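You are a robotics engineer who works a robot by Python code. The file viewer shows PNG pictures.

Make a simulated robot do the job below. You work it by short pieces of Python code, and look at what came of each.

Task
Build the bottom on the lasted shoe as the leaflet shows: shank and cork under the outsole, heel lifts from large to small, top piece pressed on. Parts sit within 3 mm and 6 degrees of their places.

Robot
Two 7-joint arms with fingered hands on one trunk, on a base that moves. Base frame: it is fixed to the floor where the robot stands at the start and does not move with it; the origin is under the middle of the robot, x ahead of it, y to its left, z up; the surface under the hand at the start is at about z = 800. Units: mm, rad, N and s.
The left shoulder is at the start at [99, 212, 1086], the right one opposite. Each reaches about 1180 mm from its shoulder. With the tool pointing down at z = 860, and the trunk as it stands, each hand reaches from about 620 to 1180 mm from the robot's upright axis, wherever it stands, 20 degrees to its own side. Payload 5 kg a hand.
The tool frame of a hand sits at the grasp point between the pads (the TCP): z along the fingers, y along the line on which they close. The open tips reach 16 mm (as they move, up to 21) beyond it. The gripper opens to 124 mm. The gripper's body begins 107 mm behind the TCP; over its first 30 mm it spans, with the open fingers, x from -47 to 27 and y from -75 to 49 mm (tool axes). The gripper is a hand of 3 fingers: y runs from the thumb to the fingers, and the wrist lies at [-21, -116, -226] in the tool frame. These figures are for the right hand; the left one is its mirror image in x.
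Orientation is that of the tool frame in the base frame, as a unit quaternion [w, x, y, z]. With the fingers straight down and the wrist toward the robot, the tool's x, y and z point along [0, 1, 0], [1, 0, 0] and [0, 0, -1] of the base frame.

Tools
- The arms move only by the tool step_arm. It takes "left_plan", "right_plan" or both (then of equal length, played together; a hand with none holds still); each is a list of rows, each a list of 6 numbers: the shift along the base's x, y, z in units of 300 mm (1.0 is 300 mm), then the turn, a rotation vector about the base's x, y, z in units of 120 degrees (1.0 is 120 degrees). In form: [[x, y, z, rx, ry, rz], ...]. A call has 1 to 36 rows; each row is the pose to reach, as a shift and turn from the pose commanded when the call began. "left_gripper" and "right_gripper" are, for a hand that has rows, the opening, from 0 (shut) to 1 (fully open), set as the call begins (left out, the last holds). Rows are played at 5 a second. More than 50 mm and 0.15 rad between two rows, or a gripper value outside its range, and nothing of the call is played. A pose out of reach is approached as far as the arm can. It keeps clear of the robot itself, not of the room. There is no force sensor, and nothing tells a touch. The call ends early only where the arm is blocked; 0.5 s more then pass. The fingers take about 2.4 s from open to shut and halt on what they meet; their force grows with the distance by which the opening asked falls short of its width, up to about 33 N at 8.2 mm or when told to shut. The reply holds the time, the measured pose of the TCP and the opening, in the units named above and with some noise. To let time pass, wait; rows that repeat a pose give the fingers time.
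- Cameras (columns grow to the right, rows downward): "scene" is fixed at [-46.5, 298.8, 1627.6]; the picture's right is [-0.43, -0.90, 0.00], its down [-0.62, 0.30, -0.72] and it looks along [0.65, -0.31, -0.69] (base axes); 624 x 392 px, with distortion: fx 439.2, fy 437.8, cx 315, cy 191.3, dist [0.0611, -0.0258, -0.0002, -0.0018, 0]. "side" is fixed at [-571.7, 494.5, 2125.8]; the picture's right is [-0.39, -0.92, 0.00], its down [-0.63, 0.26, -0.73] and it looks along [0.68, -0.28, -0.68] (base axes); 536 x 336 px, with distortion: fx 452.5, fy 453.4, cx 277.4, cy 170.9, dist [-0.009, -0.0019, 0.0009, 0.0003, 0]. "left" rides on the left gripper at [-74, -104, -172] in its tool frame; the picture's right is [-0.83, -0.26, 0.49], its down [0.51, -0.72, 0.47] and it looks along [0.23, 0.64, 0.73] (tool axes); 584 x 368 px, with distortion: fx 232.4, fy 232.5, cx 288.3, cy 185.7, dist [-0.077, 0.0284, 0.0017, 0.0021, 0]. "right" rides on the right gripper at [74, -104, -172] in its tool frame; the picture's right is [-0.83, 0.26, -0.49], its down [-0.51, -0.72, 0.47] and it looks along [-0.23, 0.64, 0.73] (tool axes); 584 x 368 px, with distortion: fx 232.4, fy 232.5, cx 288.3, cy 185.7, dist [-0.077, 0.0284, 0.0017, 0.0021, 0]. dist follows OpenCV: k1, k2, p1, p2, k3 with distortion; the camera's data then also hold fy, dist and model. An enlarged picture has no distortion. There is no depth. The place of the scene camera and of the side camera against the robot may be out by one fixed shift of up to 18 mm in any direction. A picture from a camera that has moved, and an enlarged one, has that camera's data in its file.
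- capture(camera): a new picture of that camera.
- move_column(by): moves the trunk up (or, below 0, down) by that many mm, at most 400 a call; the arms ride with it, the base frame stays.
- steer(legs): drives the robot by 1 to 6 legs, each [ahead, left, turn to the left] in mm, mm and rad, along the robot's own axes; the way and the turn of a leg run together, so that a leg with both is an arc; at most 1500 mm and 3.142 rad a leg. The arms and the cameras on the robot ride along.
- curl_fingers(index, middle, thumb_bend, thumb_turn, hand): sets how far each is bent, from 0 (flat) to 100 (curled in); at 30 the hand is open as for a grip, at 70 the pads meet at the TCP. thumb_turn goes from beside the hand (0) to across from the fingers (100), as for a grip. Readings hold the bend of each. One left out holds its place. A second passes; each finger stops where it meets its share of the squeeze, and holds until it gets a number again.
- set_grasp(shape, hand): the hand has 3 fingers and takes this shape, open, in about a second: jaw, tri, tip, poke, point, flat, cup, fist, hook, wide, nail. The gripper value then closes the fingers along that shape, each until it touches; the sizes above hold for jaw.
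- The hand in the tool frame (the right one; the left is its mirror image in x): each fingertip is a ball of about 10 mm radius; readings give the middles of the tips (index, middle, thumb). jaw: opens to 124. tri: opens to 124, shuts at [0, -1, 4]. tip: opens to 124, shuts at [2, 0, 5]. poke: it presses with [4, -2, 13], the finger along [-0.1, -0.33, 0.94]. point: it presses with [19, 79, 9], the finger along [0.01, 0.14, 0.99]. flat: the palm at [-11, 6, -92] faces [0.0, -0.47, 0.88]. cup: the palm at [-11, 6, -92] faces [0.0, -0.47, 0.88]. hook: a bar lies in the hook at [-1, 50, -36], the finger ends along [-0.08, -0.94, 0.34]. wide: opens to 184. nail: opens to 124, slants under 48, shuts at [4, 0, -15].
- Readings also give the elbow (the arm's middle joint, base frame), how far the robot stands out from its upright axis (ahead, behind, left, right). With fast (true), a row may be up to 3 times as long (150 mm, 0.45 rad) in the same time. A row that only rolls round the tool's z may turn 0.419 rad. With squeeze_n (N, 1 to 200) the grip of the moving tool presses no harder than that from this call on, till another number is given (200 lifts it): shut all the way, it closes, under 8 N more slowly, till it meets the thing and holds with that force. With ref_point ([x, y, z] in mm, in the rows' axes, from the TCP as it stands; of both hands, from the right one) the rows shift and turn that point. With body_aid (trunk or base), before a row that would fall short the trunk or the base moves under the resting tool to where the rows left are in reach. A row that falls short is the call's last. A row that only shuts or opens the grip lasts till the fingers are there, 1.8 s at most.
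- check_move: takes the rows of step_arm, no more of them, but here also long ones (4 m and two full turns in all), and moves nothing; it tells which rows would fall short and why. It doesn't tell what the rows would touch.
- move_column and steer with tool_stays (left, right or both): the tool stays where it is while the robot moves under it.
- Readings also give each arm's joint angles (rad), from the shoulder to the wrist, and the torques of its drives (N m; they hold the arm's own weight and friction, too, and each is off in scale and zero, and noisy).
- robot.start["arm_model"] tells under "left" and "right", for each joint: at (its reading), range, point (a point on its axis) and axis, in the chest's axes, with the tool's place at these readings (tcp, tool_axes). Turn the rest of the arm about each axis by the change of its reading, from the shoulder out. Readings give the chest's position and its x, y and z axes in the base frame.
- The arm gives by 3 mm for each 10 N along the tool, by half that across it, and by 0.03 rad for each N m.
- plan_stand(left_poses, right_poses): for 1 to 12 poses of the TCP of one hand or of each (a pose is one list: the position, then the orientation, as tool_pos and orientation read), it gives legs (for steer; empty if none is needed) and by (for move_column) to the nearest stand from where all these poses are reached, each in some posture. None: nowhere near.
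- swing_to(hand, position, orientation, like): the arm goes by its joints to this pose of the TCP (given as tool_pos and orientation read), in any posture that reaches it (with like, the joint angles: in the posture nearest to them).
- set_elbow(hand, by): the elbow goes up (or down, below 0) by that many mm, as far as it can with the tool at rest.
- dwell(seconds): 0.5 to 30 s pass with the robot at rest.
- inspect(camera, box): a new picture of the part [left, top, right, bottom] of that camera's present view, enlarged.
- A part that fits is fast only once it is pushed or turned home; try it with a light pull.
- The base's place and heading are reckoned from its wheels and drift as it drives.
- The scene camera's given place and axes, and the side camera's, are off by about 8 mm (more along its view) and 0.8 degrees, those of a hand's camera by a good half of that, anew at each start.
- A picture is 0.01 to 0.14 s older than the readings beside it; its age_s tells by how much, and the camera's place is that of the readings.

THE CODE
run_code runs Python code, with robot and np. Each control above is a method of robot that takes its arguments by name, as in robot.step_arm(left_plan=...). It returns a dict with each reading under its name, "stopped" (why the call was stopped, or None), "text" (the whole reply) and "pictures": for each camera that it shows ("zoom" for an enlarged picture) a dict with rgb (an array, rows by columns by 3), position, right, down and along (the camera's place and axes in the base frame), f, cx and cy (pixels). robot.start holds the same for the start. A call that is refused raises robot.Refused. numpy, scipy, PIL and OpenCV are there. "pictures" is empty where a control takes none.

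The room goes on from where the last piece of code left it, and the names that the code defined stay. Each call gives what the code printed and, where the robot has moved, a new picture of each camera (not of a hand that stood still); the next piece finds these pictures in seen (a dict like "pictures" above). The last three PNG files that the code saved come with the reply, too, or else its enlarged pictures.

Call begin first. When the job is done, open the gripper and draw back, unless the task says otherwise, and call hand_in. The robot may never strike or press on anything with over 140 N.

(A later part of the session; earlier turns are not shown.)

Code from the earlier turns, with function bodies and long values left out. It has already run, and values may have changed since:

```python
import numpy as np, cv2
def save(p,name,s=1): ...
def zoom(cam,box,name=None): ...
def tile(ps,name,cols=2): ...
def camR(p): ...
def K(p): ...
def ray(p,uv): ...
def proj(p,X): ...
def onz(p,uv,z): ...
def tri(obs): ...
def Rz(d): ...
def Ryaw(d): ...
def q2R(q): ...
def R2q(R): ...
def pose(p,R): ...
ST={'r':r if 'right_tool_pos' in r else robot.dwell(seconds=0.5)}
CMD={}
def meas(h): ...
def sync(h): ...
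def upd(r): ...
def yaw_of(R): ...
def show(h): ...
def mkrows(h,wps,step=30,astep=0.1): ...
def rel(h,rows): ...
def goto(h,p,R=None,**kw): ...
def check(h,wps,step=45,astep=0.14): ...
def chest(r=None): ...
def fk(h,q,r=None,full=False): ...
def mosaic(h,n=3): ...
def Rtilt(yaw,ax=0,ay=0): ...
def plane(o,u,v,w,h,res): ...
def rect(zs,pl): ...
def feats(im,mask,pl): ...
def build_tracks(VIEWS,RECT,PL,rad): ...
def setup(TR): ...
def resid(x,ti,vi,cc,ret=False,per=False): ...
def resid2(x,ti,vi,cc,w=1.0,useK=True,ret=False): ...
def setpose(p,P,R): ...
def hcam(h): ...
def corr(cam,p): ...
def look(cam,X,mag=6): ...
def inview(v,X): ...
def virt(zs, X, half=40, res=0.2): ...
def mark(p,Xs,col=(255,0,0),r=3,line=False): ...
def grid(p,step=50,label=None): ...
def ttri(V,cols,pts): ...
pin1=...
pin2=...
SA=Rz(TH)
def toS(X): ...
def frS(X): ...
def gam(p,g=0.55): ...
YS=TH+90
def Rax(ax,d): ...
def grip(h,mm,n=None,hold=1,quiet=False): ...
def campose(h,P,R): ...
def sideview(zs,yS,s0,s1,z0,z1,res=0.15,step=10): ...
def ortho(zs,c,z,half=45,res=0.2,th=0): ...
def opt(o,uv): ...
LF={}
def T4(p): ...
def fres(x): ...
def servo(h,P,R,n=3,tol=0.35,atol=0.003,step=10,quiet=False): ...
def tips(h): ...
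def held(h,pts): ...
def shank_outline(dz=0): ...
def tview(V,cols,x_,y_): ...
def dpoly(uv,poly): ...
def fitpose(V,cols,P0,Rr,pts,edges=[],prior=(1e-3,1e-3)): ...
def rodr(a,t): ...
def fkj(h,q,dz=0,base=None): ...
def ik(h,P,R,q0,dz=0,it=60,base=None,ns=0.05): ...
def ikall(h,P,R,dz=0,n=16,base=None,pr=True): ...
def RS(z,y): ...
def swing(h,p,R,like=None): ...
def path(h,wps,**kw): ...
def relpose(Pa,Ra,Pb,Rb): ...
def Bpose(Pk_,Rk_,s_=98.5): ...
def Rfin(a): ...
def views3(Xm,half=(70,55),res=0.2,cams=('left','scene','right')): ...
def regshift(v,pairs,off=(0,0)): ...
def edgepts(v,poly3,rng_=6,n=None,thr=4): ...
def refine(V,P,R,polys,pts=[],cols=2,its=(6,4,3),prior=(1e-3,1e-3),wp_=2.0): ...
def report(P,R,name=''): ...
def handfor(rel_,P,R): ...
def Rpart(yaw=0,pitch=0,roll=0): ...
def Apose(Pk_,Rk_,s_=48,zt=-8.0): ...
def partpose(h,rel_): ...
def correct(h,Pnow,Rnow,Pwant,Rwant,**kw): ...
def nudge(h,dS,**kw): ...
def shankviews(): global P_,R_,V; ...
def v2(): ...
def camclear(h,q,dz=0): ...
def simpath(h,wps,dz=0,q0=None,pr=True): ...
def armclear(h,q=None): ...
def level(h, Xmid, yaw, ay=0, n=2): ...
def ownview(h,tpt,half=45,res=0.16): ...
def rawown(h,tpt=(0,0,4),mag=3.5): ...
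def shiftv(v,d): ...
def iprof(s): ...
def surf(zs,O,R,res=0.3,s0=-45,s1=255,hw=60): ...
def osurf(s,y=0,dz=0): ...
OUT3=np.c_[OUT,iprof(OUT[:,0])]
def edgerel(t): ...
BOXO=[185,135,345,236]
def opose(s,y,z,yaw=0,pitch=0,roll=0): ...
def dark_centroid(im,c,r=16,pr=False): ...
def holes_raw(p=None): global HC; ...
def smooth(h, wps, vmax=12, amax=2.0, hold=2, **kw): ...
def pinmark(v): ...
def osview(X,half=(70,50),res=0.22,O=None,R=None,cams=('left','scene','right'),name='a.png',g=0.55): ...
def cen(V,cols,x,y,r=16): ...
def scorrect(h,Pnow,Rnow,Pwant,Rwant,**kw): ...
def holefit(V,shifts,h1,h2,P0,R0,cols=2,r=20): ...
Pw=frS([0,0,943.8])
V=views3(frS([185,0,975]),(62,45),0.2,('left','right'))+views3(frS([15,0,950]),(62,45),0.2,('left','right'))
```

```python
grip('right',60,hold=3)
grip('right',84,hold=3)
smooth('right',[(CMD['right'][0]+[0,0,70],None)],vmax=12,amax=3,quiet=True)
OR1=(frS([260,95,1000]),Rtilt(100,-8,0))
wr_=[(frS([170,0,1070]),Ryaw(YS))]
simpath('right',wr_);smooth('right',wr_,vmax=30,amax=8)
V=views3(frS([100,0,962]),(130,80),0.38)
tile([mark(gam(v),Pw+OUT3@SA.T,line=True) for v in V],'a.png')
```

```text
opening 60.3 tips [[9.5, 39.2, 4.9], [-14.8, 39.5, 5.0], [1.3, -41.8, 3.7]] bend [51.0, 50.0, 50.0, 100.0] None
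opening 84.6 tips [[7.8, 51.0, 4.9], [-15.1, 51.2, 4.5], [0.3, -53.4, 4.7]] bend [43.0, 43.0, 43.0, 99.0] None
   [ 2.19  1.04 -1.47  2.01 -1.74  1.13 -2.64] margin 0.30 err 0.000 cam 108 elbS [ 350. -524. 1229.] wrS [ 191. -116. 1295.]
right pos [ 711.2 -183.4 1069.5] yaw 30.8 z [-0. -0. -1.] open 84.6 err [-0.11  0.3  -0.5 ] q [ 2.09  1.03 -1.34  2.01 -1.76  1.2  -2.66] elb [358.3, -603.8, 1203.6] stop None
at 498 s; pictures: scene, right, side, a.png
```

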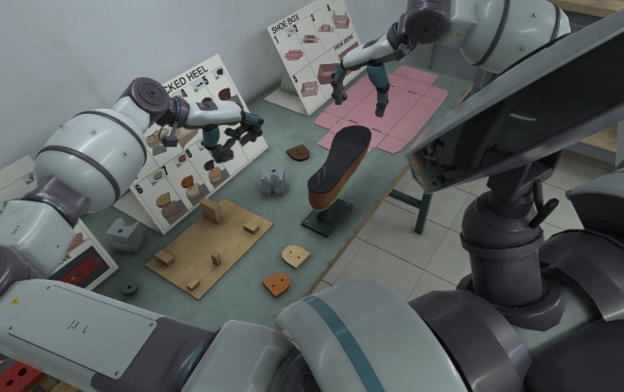

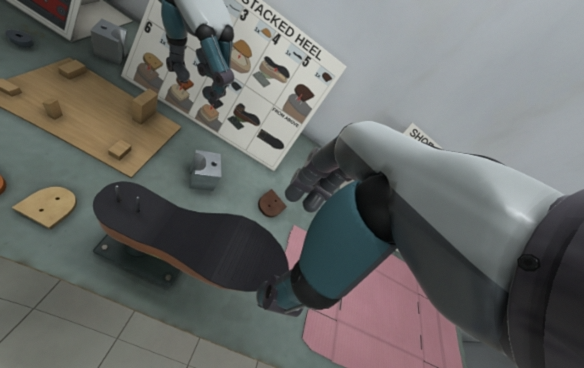

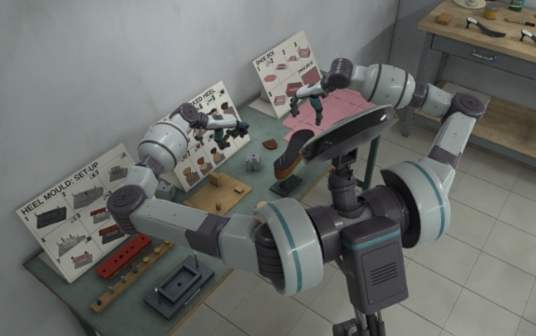

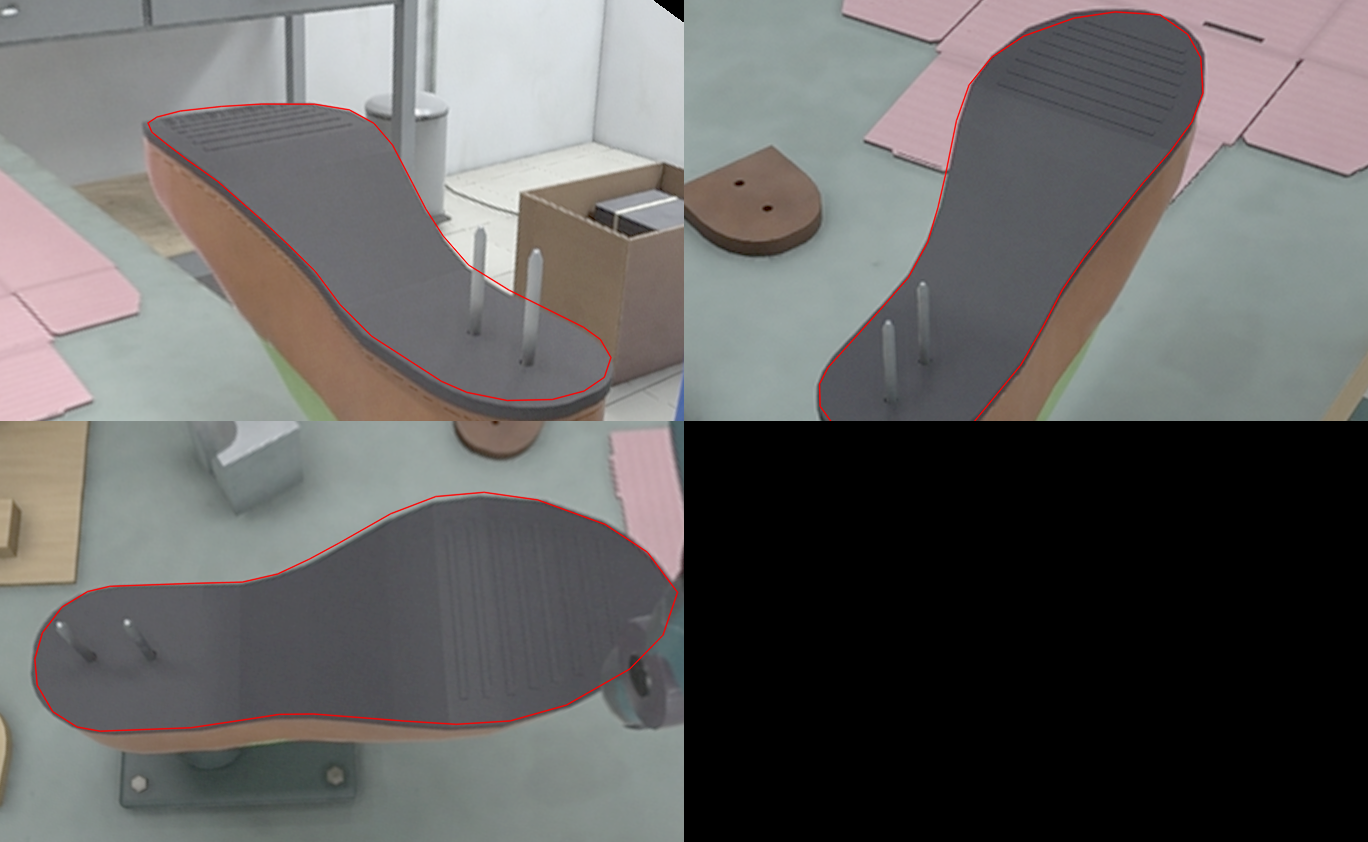

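```python
print(LF); print(ST['r']['trunk travel left (down, up)'],ST['r']['chest position'],ST['r']['chest axes'])
def tryreach(h,P,yaw,ax=0,ay=0):
    R=Rtilt(yaw,ax,ay);rows=rel(h,[(np.array(P,float),R)])
    try: r=robot.check_move(**{h+'_plan':rows});print(h,yaw,r['text'].split('\n')[0][:330])
    except Exception as e: print(e)
Pd=np.array([915,-114.2,809.])
for h,y in (('right',96.9),('left',-83.1),('right',6.9),('right',-83.1)):
    print(h,y)
    for dz in (0,-120):
        print('  dz',dz);ikall(h,Pd,Ryaw(y),dz,n=10)
    tryreach(h,Pd,y)
```

```text
{'tan': {'h1': array([572.44,  61.32, 811.36]), 'h2': array([550.79,  50.84, 811.35]), 'cl': array([549.72,  20.86, 810.88]), 'cr': array([526.55,  68.32, 810.35]), 'th': np.float64(-153.9818995782889), 'm': array([538.13,  44.59, 810.62]), 'w': np.float64(52.80617014581468)}, 'orange': {'h1': array([514.57, 111.16, 811.22]), 'h2': array([512.77, 134.89, 811.64]), 'cl': array([487.92, 145.71, 810.47]), 'cr': array([535.96, 149.15, 811.09]), 'th': np.float64(-265.90027961852735), 'm': array([511.94, 147.43, 810.78]), 'w': np.float64(48.161762592949344)}, 'dark': {'h1': array([ 900.03, -116.08,  810.96]), 'h2': array([ 923.73, -113.23,  811.16]), 'cl': array([935.81, -82.91, 811.06]), 'cr': array([ 942.76, -140.04,  810.7 ]), 'th': np.float64(6.937360606900469), 'm': array([ 939.29, -111.48,  810.88]), 'w': np.float64(57.550935704290346)}, 'top': {'cl': array([453.27, 289.11, 808.4 ]), 'cr': array([460.27, 245.25, 807.84]), 'th': np.float64(9.05869776136575), 'm': array([456.77, 267.18, 808.12]), 'w': np.float64(44.41809335519431)}}
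[-393.0, 170.0] [62.6, -0.2, 1206.6] [[0.864, 0.0, -0.5035], [0.0, 1.0, -0.0001], [0.5035, 0.0001, 0.864]]
right 96.9
  dz 0
    right [ 1.77  0.34 -1.14  0.73 -1.37  1.42  1.72] margin 0.59 elb [ 522. -339. 1062.] wr [ 950. -227. 1034.]
    right [ 1.69  0.29 -0.88  0.73  1.53 -1.52 -1.41] margin 0.49 elb [ 518. -323. 1034.] wr [ 950. -227. 1034.]
  dz -120
    right [ 2.01  0.41 -1.48  0.83 -1.04  1.39  1.8 ] margin 0.62 elb [ 531. -371. 1042.] wr [ 950. -227. 1034.]
    right [ 1.9   0.39 -1.17  0.83  1.84 -1.5  -1.29] margin 0.51 elb [ 529. -361. 1000.] wr [ 950. -227. 1034.]
    right [ 2.25 -0.33  2.1   0.83  1.68  1.67  1.  ] margin 0.07 elb [ 540.  -86. 1127.] wr [ 950. -227. 1034.]
right 96.9 right hand would fall short: row 1 (row 1: joint 7 at its end (1 is at the shoulder); short by 267.0 mm and 0.925 rad; another posture of the arm reaches the last pose; with body_aid the robot looks for a place from which the rows are in reach)
left -83.1
  dz 0
    left [ 1.76  0.09 -1.15  0.75 -1.56  1.17  2.17] margin 0.49 elb [ 537.  221. 1051.] wr [ 922.    3. 1034.]
    left [ 1.73  0.07 -1.05  0.75  1.49 -1.21 -0.97] margin 0.47 elb [ 533.  215. 1040.] wr [ 922.    3. 1034.]
  dz -120
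    left [ 1.82  0.09 -0.99  0.84  1.47 -1.34 -0.85] margin 0.50 elb [546. 227. 965.] wr [ 922.    3. 1034.]
left -83.1 every row is in reach
right 6.9
  dz 0
    right [ 1.79  0.59 -1.44  1.43  0.85 -1.03  0.86] margin 0.98 elb [ 479. -449. 1076.] wr [ 803. -149. 1034.]
    right [ 2.01  0.58 -1.79  1.43 -2.16  0.87 -2.14] margin 0.70 elb [ 496. -446. 1154.] wr [ 803. -149. 1034.]
    right [ 1.28  0.24 -0.46  1.43  0.33 -1.39  0.3 ] margin 0.62 elb [ 422. -311.  875.] wr [ 803. -149. 1034.]
  dz -120
    right [ 1.71  0.55 -1.05  1.49  0.8  -1.32  0.68] margin 0.68 elb [ 480. -435.  933.] wr [ 803. -149. 1034.]
    right [-0.85  2.56  1.18  1.49  1.21 -0.87  0.99] margin 0.01 elb [ 493. -447. 1144.] wr [ 803. -149. 1034.]
right 6.9 every row is in reach
right -83.1
  dz 0
    right [ 2.08  0.19 -1.96  1.   -1.86  1.65 -0.85] margin 0.36 elb [ 556. -269. 1175.] wr [ 880.   -2. 1034.]
    right [ 2.03  0.21 -1.86  1.    1.18 -1.7   2.27] margin 0.31 elb [ 553. -276. 1155.] wr [ 880.   -2. 1034.]
    right [ 1.41 -0.25 -0.06  0.99 -0.8  -1.87  1.43] margin 0.14 elb [459. -90. 929.] wr [ 880.   -2. 1034.]
  dz -120
    right [ 2.26  0.21 -2.01  1.07 -1.73  1.72 -0.88] margin 0.29 elb [ 551. -280. 1138.] wr [ 880.   -2. 1034.]
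    right [ 2.24  0.22 -1.96  1.07  1.37 -1.74  2.26] margin 0.26 elb [ 551. -283. 1130.] wr [ 880.   -2. 1034.]
    right [ 1.52 -0.34  0.08  1.07 -0.98 -1.95  1.25] margin 0.06 elb [477. -56. 858.] wr [ 880.   -2. 1034.]
right -83.1 every row is in reach
at 498 s; pictures: scene, side
```

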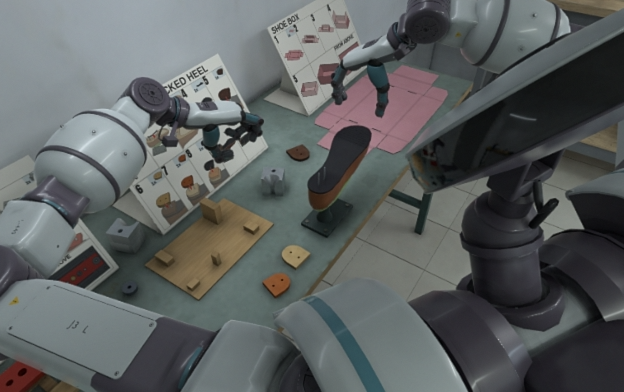

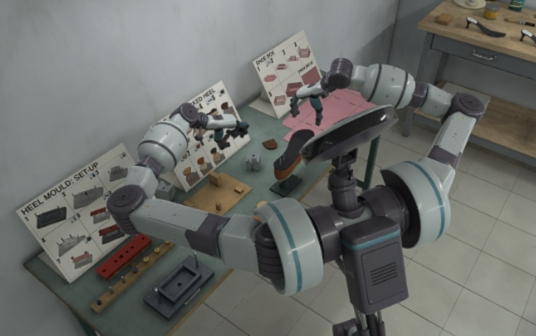

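```python
OR2=(frS([250,-40,1045]),Rtilt(48,0,0))
simpath('right',[OR2]);c=campose('right',*OR2);print(toS(c['position']),proj(c,[pin1,pin2,Pd]))
grip('right',40,quiet=True)
smooth('right',[OR2],vmax=30,amax=8)
upd(robot.set_grasp(shape='jaw',hand='left'))
for o in (46,56,80): grip('left',o)
def liftmodel(w,fe,back):
    # origin h1 (top face), x toward flat edge
    r=w/2;cx=-back+r;a=np.radians(np.linspace(90,270,25))
    P=np.r_[[[24+fe,-r],[24+fe,r]],np.c_[cx+r*np.cos(a),r*np.sin(a)],[[24+fe,-r]]]
    return np.c_[P,np.zeros(len(P))]
LM={'dark':liftmodel(57.6,15.7,22),'tan':liftmodel(52.8,14.1,20),'orange':liftmodel(48.2,12.5,18)}
th=6.94;Od=np.array([900.0,-116.1,811.]);Rd=Rz(th)
RGl=Rtilt(th-90,-1.0,0)
Xm=Od+Rd@[16,0,0]
wl=[(frS([120,205,975]),RGl),(Xm+[0,0,90],RGl)]
simpath('left',wl+[(Xm+[0,0,6],RGl)]);r=check('left',wl+[(Xm+[0,0,6],RGl)])
if 'every row' in r['text']:
    smooth('left',wl,vmax=30,amax=8)
    V=views3(Od+Rd@[10,0,-3],(50,42),0.16)
    tile([mark(mark(gam(v),Od+LM['dark']@Rd.T,line=True),[Od,Od+24*Rd[:,0]],(0,255,0),2) for v in V],'a.png')
```

```text
[ 1.96  1.14 -1.23  1.87 -1.49  1.15 -3.  ] margin 0.00 err 0.264 cam 108 elbS [ 352. -573. 1176.] wrS [ 306. -143. 1271.]
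[ 210.65 -162.46 1222.08] [[139.38  89.46]
 [152.28 102.53]
 [281.14 185.11]]
far off
time_s: 501.3
left_tool_pos: [790.3, 85.2, 972.5]
left_orientation: [0.173, 0.984, 0.049, 0.007]
left_opening: 45.0
left_shape: nail
left_bend: [65.0, 93.0, 46.0, 100.0]
left_fingertips: [[-2.9, 33.2, -14.0], [13.2, -4.4, -57.2], [-3.0, -34.3, -16.1]]
left_joint angles: [1.864, 0.791, -1.332, 1.511, 2.197, -0.977, -1.007]
left_joint torques: [40.07, 3.24, 17.92, 1.29, 1.21, 1.09, 0.26]
left_elbow: [433.9, 527.7, 1125.2]
right_tool_pos: [715.3, -236.2, 1055.3]
right_orientation: [0.0, 0.414, 0.91, -0.001]
right_opening: 39.1
right_shape: jaw
right_bend: [57.0, 57.0, 58.0, 100.0]
right_fingertips: [[7.9, 29.3, 4.7], [-15.5, 29.2, 4.9], [0.3, -29.7, 4.4]]
right_joint angles: [2.149, 1.117, -1.456, 1.939, -1.569, 1.073, -3.012]
right_joint torques: [30.47, -1.37, 17.41, -2.19, -0.63, -0.72, -0.56]
right_elbow: [320.4, -629.3, 1214.3]
right hand out of reach, approached as far as the arm can: row 4 (row 4: joint 7 at its end (1 is at the shoulder); short by 4.0 mm and 0.017 rad)
right joints allow a turn about the tool's z of: [5.934, 0.0]
trunk travel left (down, up): [-393.0, 170.0]
robot x, y, heading: [-0.1, 0.2, 0.002]
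stands out: [859.0, 273.0, 617.0, 710.0]
chest position: [63.8, 0.1, 1209.4]
chest axes: [[0.8652, -0.0001, -0.5015], [-0.0001, 1.0, -0.0003], [0.5015, 0.0003, 0.8652]]
opening 45.3 tips [[-8.5, 32.6, 6.0], [15.2, 32.3, 5.4], [-0.7, -33.6, 4.0]] bend [55.0, 55.0, 56.0, 100.0] None
opening 53.9 tips [[-9.2, 37.1, 4.2], [14.4, 38.3, 5.0], [0.1, -38.6, 4.0]] bend [52.0, 52.0, 54.0, 100.0] None
opening 79.1 tips [[-8.8, 49.4, 4.7], [16.0, 48.6, 4.3], [-0.3, -51.8, 4.2]] bend [44.0, 45.0, 44.0, 99.0] None
   [ 1.97  0.41 -1.34  1.21  1.82 -1.18 -0.73] margin 0.79 err 0.000 cam 97 elbS [-396.  126. 1150.] wrS [  19.  273. 1198.]
   [ 1.89  0.15 -1.29  0.84  1.75 -1.17 -0.89] margin 0.55 err 0.000 cam 94 elbS [-284.   83. 1113.] wrS [ 113.  279. 1124.]
   [ 1.79  0.11 -1.25  0.77  1.69 -1.12 -0.97] margin 0.52 err 0.000 cam 94 elbS [-274.   66. 1067.] wrS [ 113.  279. 1040.]
every row is in reach
left fingertips at the last pose, as now bent (base frame): [[912.0, -163.0, 812.0], [937.0, -160.0, 812.0], [909.0, -63.0, 811.0]]
left pos [ 914.5 -113.1  901. ] yaw -83.0 z [-0.   -0.01 -1.  ] open 79.6 err [-1.38  1.07  0.  ] q [ 1.99  0.16 -1.5   0.83  1.96 -1.09 -0.92] elb [557.2, 254.9, 1146.3] stop None
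at 509 s; pictures: scene, right, left, side, a.png
```

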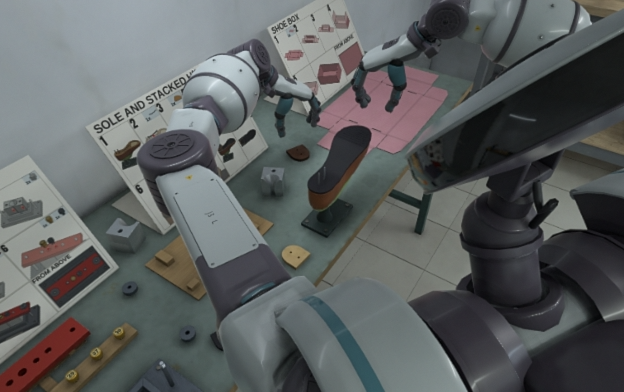

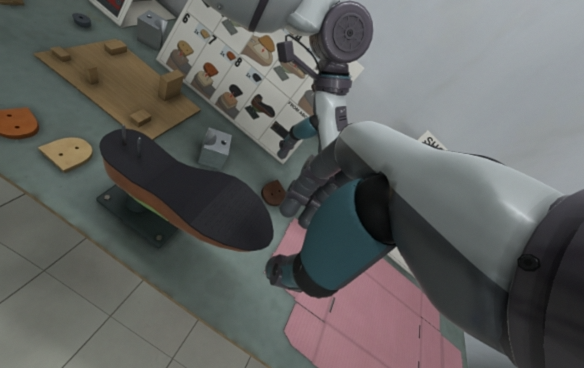

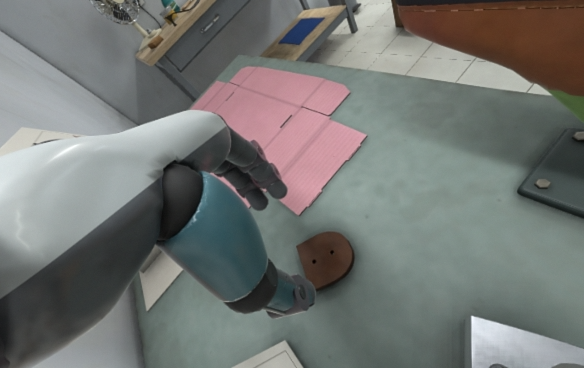

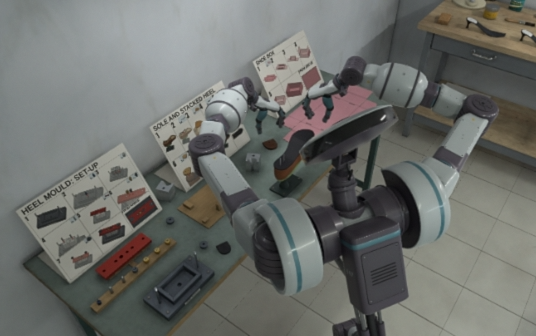

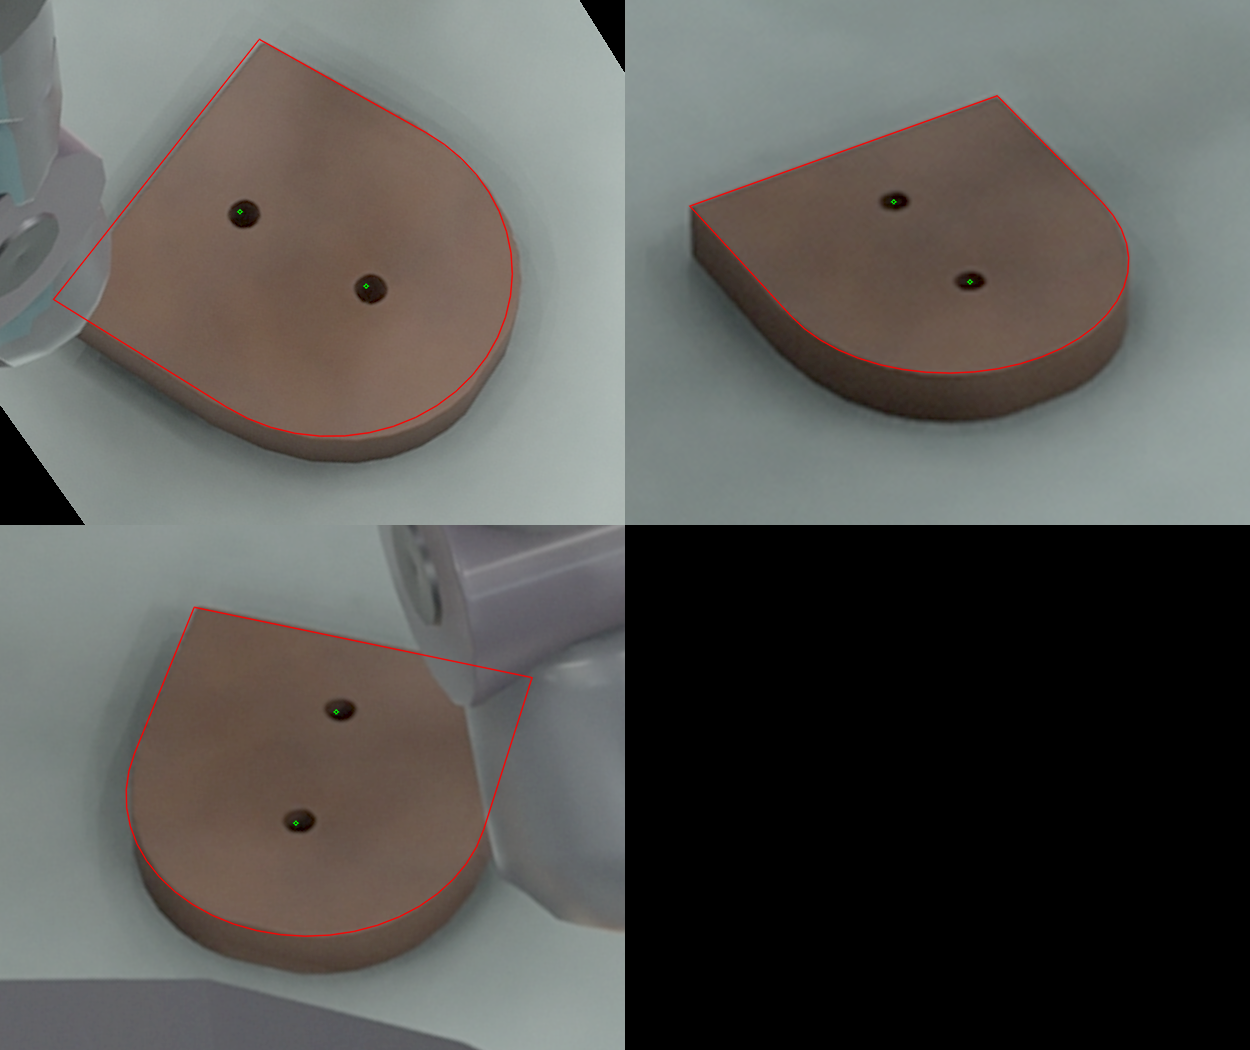

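```python
sync('right');OR2=(frS([250,-40,1045]),Rtilt(36,0,0));smooth('right',[OR2],vmax=20,amax=6)
grip('left',72,quiet=True)
RGl=Rtilt(th-90,-0.6,0)
PGl=np.r_[(Xm+RGl[:,1]*0.6)[:2],817.0]
smooth('left',[(PGl+[0,0,12],RGl)],vmax=15,amax=4,quiet=True)
smooth('left',[(PGl,RGl)],vmax=3,amax=1,hold=3)
def lview(h,O,R,name_,X=None,half=(55,42),res=0.17,cams=('left','scene','right'),fn='a.png',g=0.55,pins=False):
    V=views3(O+R@[12,0,-3] if X is None else X,half,res,cams);W=[]
    for v in V:
        v=mark(gam(v,g),O+LM[name_]@R.T,line=True);v=mark(v,[O,O+24*R[:,0]],(0,255,0),2)
        if h: v=mark(v,tips(h),(255,255,0),3)
        if pins: v=mark(v,[pin1,pin2,frS([0,0,943.8]),frS([24,0,943.8])],(0,200,255),2)
        W.append(v)
    tile(W,fn);return V
print(((tips('left')-Od)@Rd).round(1))
V=lview('left',Od,Rd,'dark')
```

```text
right pos [ 716.2 -273.  1044.4] yaw 35.7 z [-0.  0. -1.] open 39.1 err [-1.33 -0.07 -0.6 ] q [ 2.13  1.17 -1.45  1.94 -1.6   1.07 -2.97] elb [300.8, -640.0, 1209.4] stop None
left pos [ 913.9 -115.3  817.1] yaw -83.0 z [ 0.   -0.01 -1.  ] open 71.6 err [-2.06 -0.54  0.1 ] q [ 1.9   0.13 -1.52  0.76  1.96 -1.03 -1.  ] elb [552.0, 236.1, 1101.9] stop None
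[[  5.3 -46.1   1.9]
 [ 29.1 -46.8   0.9]
 [ 13.8  45.9   1.9]]
at 516 s; pictures: scene, right, left, side, a.png
```

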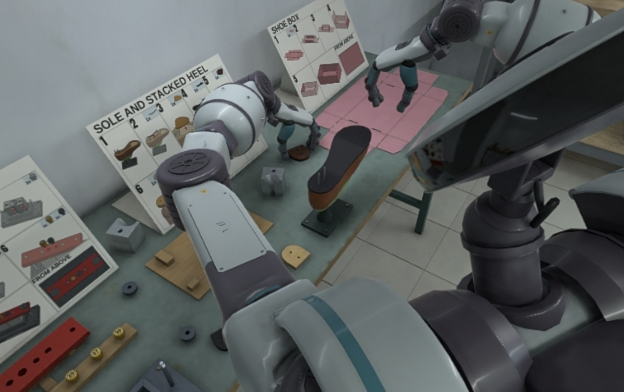

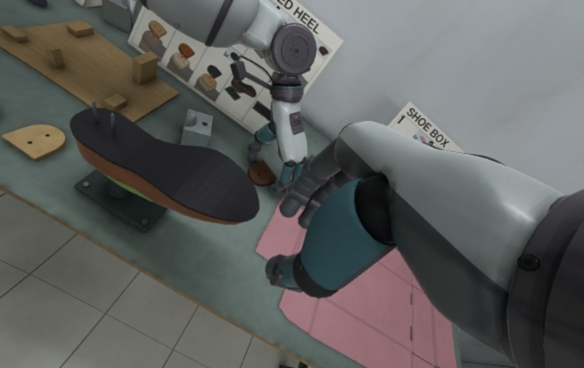

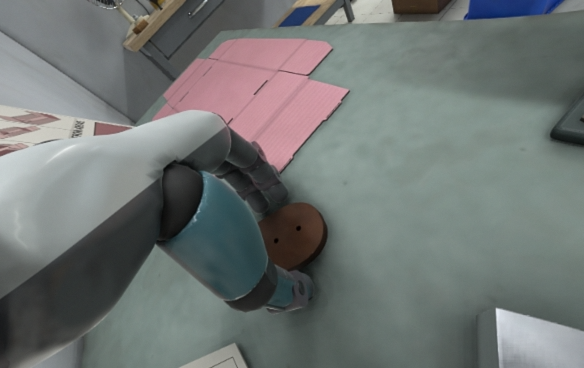

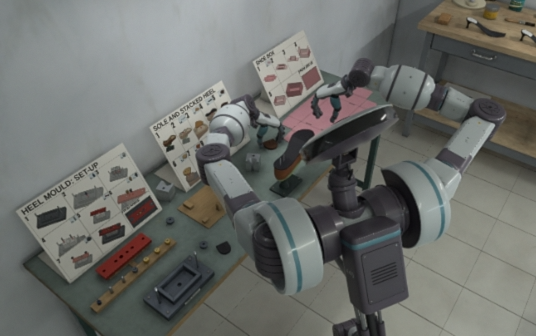

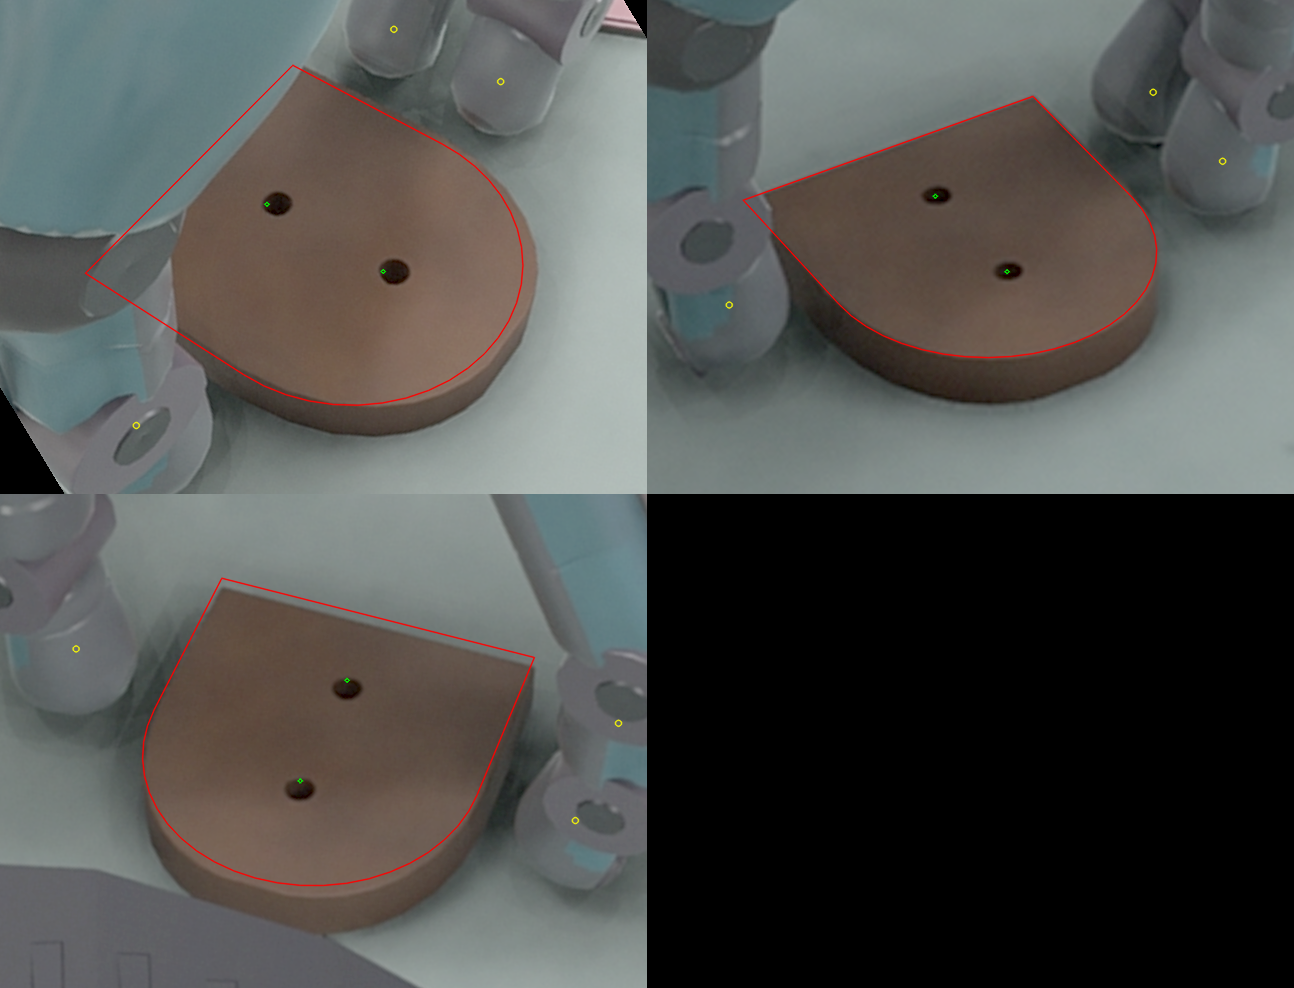

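```python
BOXL=[240,185,350,254]
def lholes(h,O,R,box,r=22):
    p=corr(h,zoom(h,box));uv=proj(p,[O,O+24*R[:,0]]);return np.array([dark_centroid(p['rgb'],c,r) for c in uv]),p
def touchdown(h,O,R,box,n=4,d=0.6):
    c0,p=lholes(h,O,R,box);X=[O,O+24*R[:,0]];g=(proj(p,np.array(X)+[0,0,1])-proj(p,X)).ravel()
    print('px per mm',g.round(2),'t',np.round(ST['r'][h+'_joint torques'],1))
    for i in range(n):
        nudge(h,[0,0,-d],hold=3,quiet=True);c,p=lholes(h,O,R,box);dc=(c-c0).ravel();c0=c
        m=dc@g/(g@g);print('cmd z %.1f moved %.2f'%(CMD[h][0][2],m),dc.round(1),'t',np.round(ST['r'][h+'_joint torques'],1))
        if m<0.4*d and i>0: break
    return p
p=touchdown('left',Od,Rd,BOXL)
save(gam(p),'a.png')
```

```text
px per mm [-2.8  -1.99 -3.14 -1.71] t [48.2 -1.5 12.1  1.2  0.8  0.8  0.2]
cmd z 816.4 moved 0.61 [-1.7 -1.2 -2.  -0.9] t [47.4 -2.4 11.9  0.8  0.8  0.6  0.2]
cmd z 815.8 moved 0.03 [-0.7  1.1 -0.9  1.1] t [46.  -1.4 11.5  1.5  0.7  0.6  0.1]
at 518 s; pictures: scene, side, a.png
```

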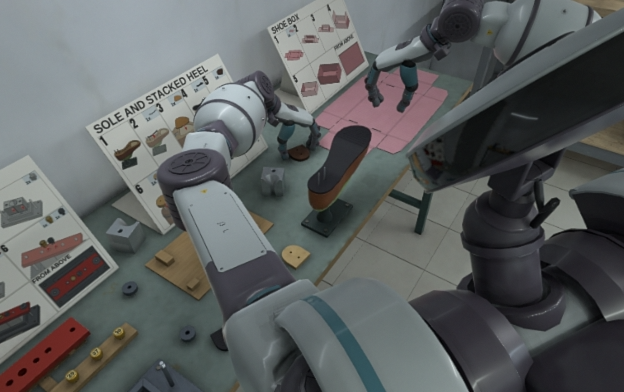

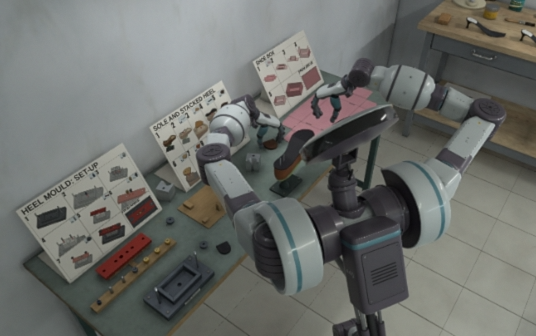

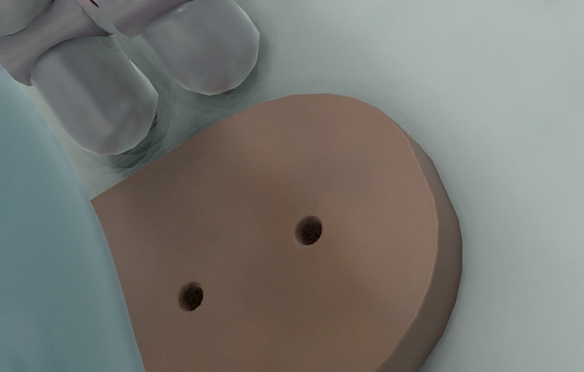

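```python
nudge('left',[0,0,0.3],quiet=True)
grip('left',0,n=8,hold=8)
def trackL(h,box,C,r=22):
    p=zoom(h,box);c=np.array([dark_centroid(p['rgb'],x,r) for x in C]);return c,p
c0,p0=trackL('left',BOXL,[(308,230),(190,296)]);print(c0.ravel().round(1))
RELL=relpose(CMD['left'][0],meas('left')[1],Od,Rd)
smooth('left',[(CMD['left'][0]+[0,0,15],None)],vmax=3,amax=1,hold=3)
c1,p1=trackL('left',BOXL,c0);print(c1.ravel().round(1))
tile([gam(p0),gam(p1)],'b.png')
O_,R_=partpose('left',RELL)
V=lview('left',O_,R_,'dark')
```

```text
opening 53.4 tips [[-9.1, 33.6, 5.3], [14.8, 35.1, 3.6], [0.6, -41.0, 2.7]] bend [55.0, 54.0, 53.0, 100.0] None
[313.6 245.7 193.8 311.7]
left pos [ 915.2 -114.4  830.9] yaw -83.0 z [ 0.   -0.01 -1.  ] open 53.1 err [-0.76  0.36 -0.2 ] q [ 1.91  0.13 -1.52  0.78  1.95 -1.04 -0.98] elb [552.8, 239.7, 1111.6] stop None
[313.8 245.3 194.  311.1]
at 523 s; pictures: scene, left, side, b.png, a.png
```

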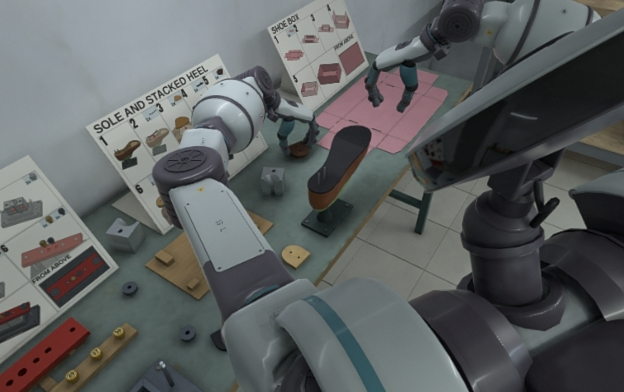

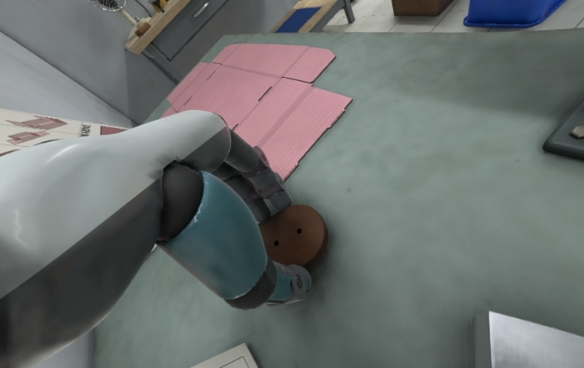

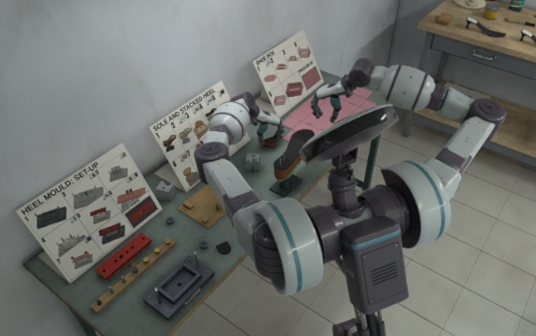

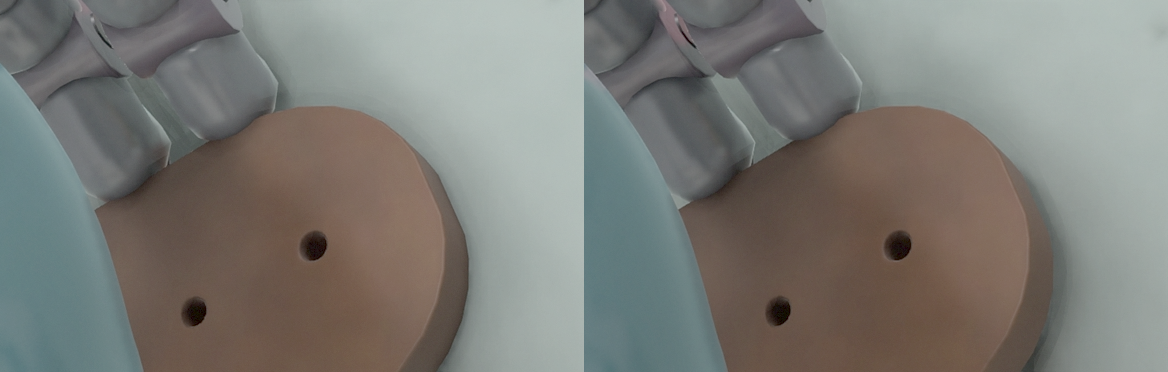

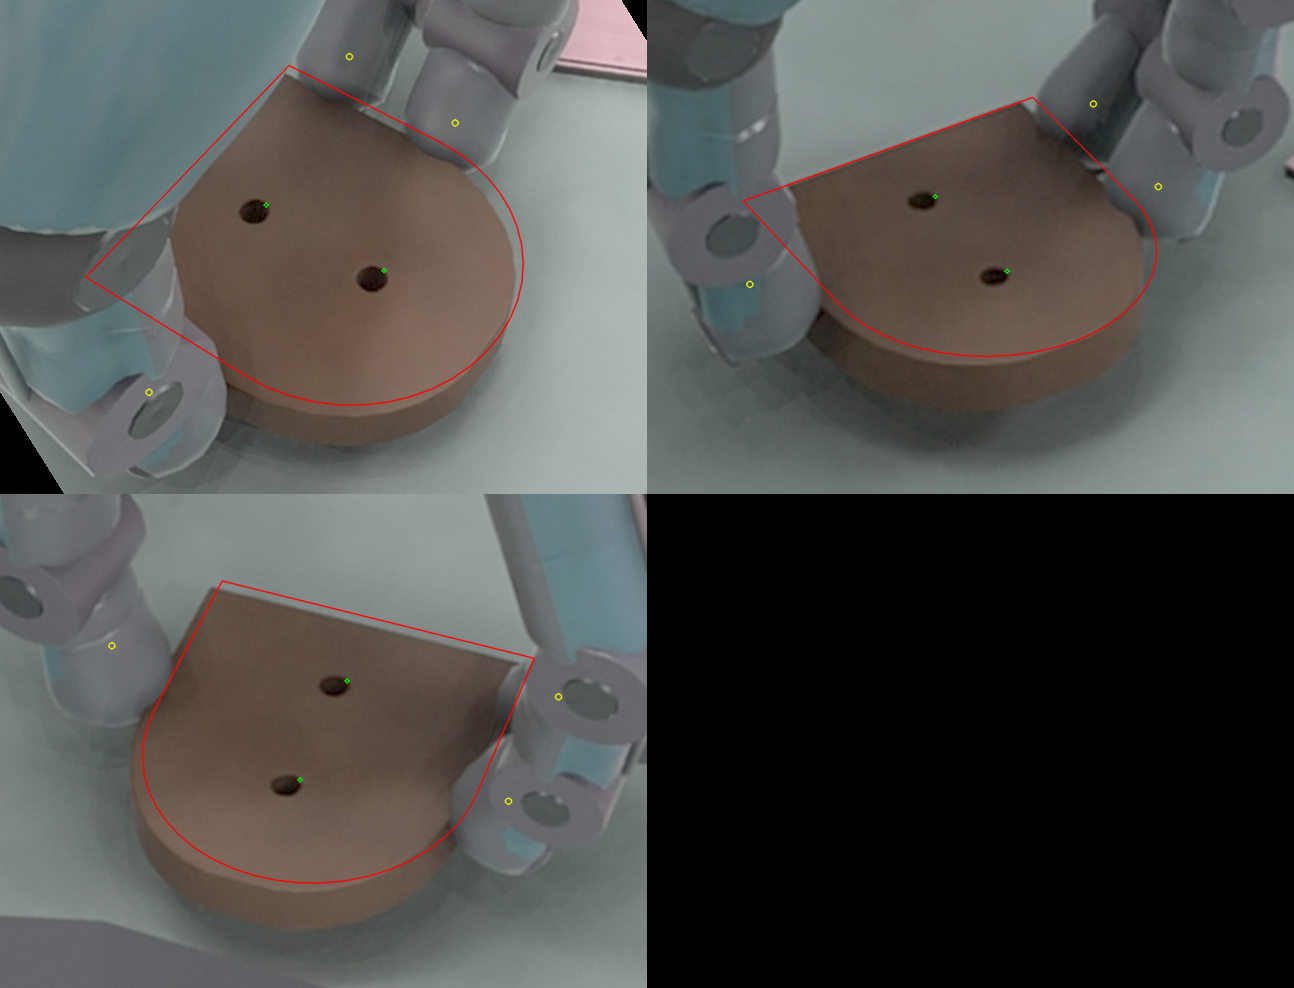

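```python
RELL=relpose(CMD['left'][0]-[0,0,15],meas('left')[1],Od+Rd@[0,2.3,0],Rd)
def lpose(s,y,z,yaw=0,pitch=0,roll=0): return handfor(RELL,frS([s,y,z]),Rpart(yaw,pitch,roll))
print(toS(Od))
smooth('left',[lpose(165,170,828,45)],vmax=12,amax=2.5)
c1,p1=trackL('left',BOXL,c1);print(c1.ravel().round(1))
wc=[lpose(150,165,900,40),lpose(60,150,1010,15),lpose(0,0,1012,0)]
simpath('left',wc+[lpose(0,0,955)]);r=check('left',wc+[lpose(0,0,955)])
```

```text
[207.69 196.86 811.  ]
left pos [870.1 -99.7 832.1] yaw -104.4 z [-0. -0. -1.] open 53.1 err [ 0.16  0.09 -1.  ] q [ 1.89  0.15 -1.48  0.8   2.01 -1.26 -1.31] elb [549.5, 247.4, 1104.8] stop None
[313.6 245.7 193.6 311.6]
   [ 1.93  0.18 -1.36  0.88  1.95 -1.39 -1.28] margin 0.57 err 0.000 cam 71 elbS [-296.   88. 1126.] wrS [ 105.  277. 1130.]
   [ 2.03  0.29 -1.34  1.06  2.08 -1.71 -1.5 ] margin 0.30 err 0.000 cam 46 elbS [-343.  112. 1178.] wrS [  66.  270. 1240.]
   [ 2.04  0.42 -1.41  1.57  2.17 -1.61 -1.4 ] margin 0.32 err 0.000 cam 47 elbS [-401.  127. 1182.] wrS [  37.  115. 1242.]
   [ 1.99  0.42 -1.45  1.58  2.12 -1.57 -1.44] margin 0.42 err 0.000 cam 53 elbS [-404.  126. 1154.] wrS [  37.  115. 1185.]
every row is in reach
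left fingertips at the last pose, as now bent (base frame): [[597.0, -61.0, 954.0], [608.0, -82.0, 955.0], [665.0, -31.0, 956.0]]
at 526 s; pictures: scene, left, side, 874_zoom.png
```

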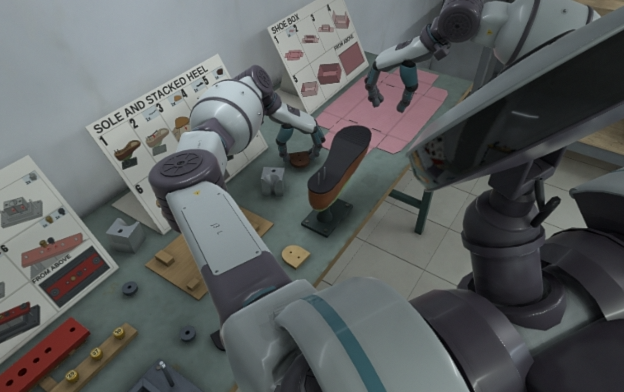

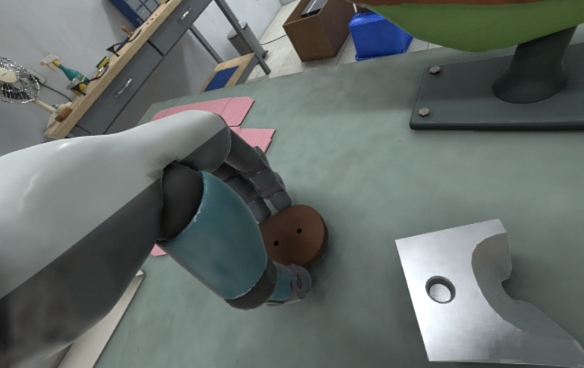

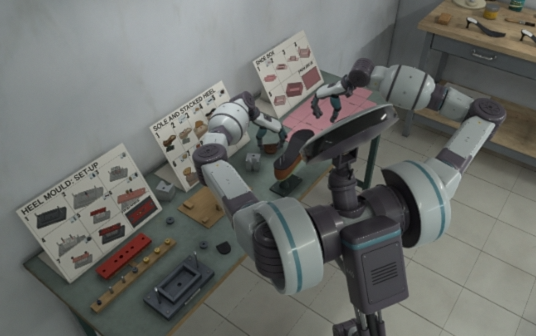

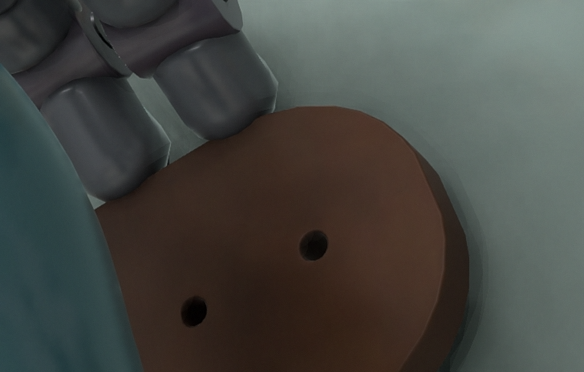

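```python
def nullscan(h,P,R,q0,dz=0,n=40,stp=0.06,every=4):
    q0,e,m,ps=ik(h,P,R,np.array(q0),dz,60);out=[]
    for sgn in (1,-1):
        q=q0.copy();prev=None;L=[]
        for i in range(n):
            J=fkj(h,q,dz)[2];nv=np.linalg.svd(J)[2][-1]
            nv=nv*(sgn*np.sign(nv[0]) if prev is None else np.sign(nv@prev));prev=nv
            q,e,m,ps=ik(h,P,R,q+stp*nv,dz,4,None,0.0)
            if m<0.03 or e>0.01: break
            if i%every==0: L.append((q.copy(),m,ps))
        out=L[::-1] if sgn==1 else out+L
    for q,m,ps in out: print('  ',np.round(q,2),'m %.2f cam %.0f elbS'%(m,camclear(h,q,dz)),np.round(toS(ps[3])),'elb z %.0f'%ps[3][2])
Pt,Rt=lpose(0,0,965)
for dz in (0,160):
    print('dz',dz);nullscan('left',Pt,Rt,[1.99,0.42,-1.45,1.58,2.12,-1.57,-1.44],dz)
```

```text
dz 0
   [ 2.53  0.29 -2.2   1.58  2.74 -1.21 -1.86] m 0.12 cam 94 elbS [-366.   84. 1375.] elb z 1375
   [ 2.44  0.34 -2.07  1.58  2.61 -1.26 -1.76] m 0.26 cam 88 elbS [-381.  102. 1339.] elb z 1339
   [ 2.34  0.39 -1.93  1.58  2.48 -1.32 -1.67] m 0.38 cam 82 elbS [-393.  115. 1299.] elb z 1299
   [ 2.24  0.41 -1.78  1.58  2.37 -1.39 -1.58] m 0.50 cam 75 elbS [-401.  124. 1257.] elb z 1257
   [ 2.13  0.43 -1.63  1.58  2.26 -1.47 -1.51] m 0.54 cam 66 elbS [-405.  128. 1214.] elb z 1214
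   [ 2.02  0.43 -1.48  1.58  2.15 -1.55 -1.45] m 0.45 cam 57 elbS [-405.  127. 1170.] elb z 1170
   [ 1.97  0.42 -1.4   1.58  2.1  -1.6  -1.42] m 0.41 cam 53 elbS [-403.  125. 1148.] elb z 1148
   [ 1.86  0.39 -1.25  1.58  2.01 -1.7  -1.37] m 0.31 cam 42 elbS [-396.  117. 1105.] elb z 1105
   [ 1.76  0.35 -1.1   1.58  1.91 -1.8  -1.32] m 0.21 cam 31 elbS [-385.  103. 1062.] elb z 1062
   [ 1.66  0.3  -0.95  1.58  1.81 -1.91 -1.29] m 0.09 cam 19 elbS [-369.   84. 1021.] elb z 1021
dz 160
   [ 2.37  0.19 -2.36  1.51  2.76 -1.03 -2.02] m 0.10 cam 106 elbS [-314.   90. 1463.] elb z 1463
   [ 2.3   0.26 -2.24  1.51  2.61 -1.08 -1.91] m 0.25 cam 103 elbS [-336.  104. 1433.] elb z 1433
   [ 2.22  0.31 -2.12  1.51  2.47 -1.13 -1.82] m 0.39 cam 98 elbS [-356.  115. 1399.] elb z 1399
   [ 2.13  0.35 -1.98  1.51  2.34 -1.2  -1.74] m 0.52 cam 93 elbS [-373.  121. 1362.] elb z 1362
   [ 2.04  0.38 -1.84  1.51  2.21 -1.28 -1.67] m 0.65 cam 86 elbS [-387.  123. 1322.] elb z 1322
   [ 1.93  0.4  -1.69  1.51  2.1  -1.37 -1.61] m 0.64 cam 79 elbS [-397.  120. 1282.] elb z 1282
   [ 1.83  0.41 -1.54  1.51  1.99 -1.46 -1.56] m 0.55 cam 71 elbS [-403.  112. 1241.] elb z 1241
   [ 1.77  0.4  -1.46  1.51  1.93 -1.51 -1.54] m 0.50 cam 67 elbS [-405.  107. 1220.] elb z 1220
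   [ 1.67  0.38 -1.31  1.51  1.83 -1.61 -1.51] m 0.40 cam 57 elbS [-405.   92. 1179.] elb z 1179
   [ 1.57  0.35 -1.15  1.51  1.72 -1.72 -1.49] m 0.29 cam 48 elbS [-400.   73. 1140.] elb z 1140
   [ 1.47  0.3  -1.01  1.51  1.61 -1.83 -1.48] m 0.18 cam 38 elbS [-391.   49. 1103.] elb z 1103
   [ 1.38  0.24 -0.86  1.51  1.5  -1.94 -1.48] m 0.07 cam 31 elbS [-377.   21. 1069.] elb z 1069
at 526 s; pictures: none, as the robot has not moved
```

```python
def cc(h): return round(camclear(h,ST['r'][h+'_joint angles']))
def elbow(h,by):
    r=upd(robot.set_elbow(hand=h,by=float(by)));print('elbow',r[h+'_elbow'],'cam',cc(h),'q',np.round(r[h+'_joint angles'],2),r['stopped'])
elbow('left',100)
c1,p1=trackL('left',BOXL,c1);print(c1.ravel().round(1))
smooth('left',[lpose(130,165,900,50),lpose(60,110,1008,45)],vmax=13,amax=2.5);print(cc('left'))
c1,p1=trackL('left',BOXL,c1);print(c1.ravel().round(1))
elbow('left',120)
smooth('left',[lpose(0,0,1010,22)],vmax=13,amax=2.5);print(cc('left'))
c1,p1=trackL('left',BOXL,c1);print(c1.ravel().round(1))
```

```text
elbow [557.6, 219.2, 1203.6] cam 94 q [ 2.15  0.08 -2.16  0.8   2.75 -1.06 -1.52] None
[313.5 245.  193.9 310.7]
left pos [ 763.5  -39.3 1012.5] yaw -104.0 z [-0. -0. -1.] open 52.3 err [-1.4   0.56 -0.6 ] q [ 2.35  0.45 -1.9   1.4   2.42 -1.06 -1.12] elb [512.6, 387.7, 1295.5] stop None
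95
[311.6 245.7 193.3 312.3]
elbow [500.7, 343.7, 1388.9] cam 100 q [ 2.58  0.33 -2.28  1.4   2.86 -0.94 -1.39] None
left pos [ 635.7  -49.5 1012.8] yaw -127.2 z [-0.   -0.01 -1.  ] open 52.5 err [-0.14 -0.17 -2.3 ] q [ 2.39  0.49 -1.9   1.67  2.46 -1.13 -1.32] elb [502.1, 405.7, 1320.3] stop None
89
[311.8 245.7 193.6 312.3]
at 537 s; pictures: scene, left, side, 878_zoom.png, 880_zoom.png, 883_zoom.png
```

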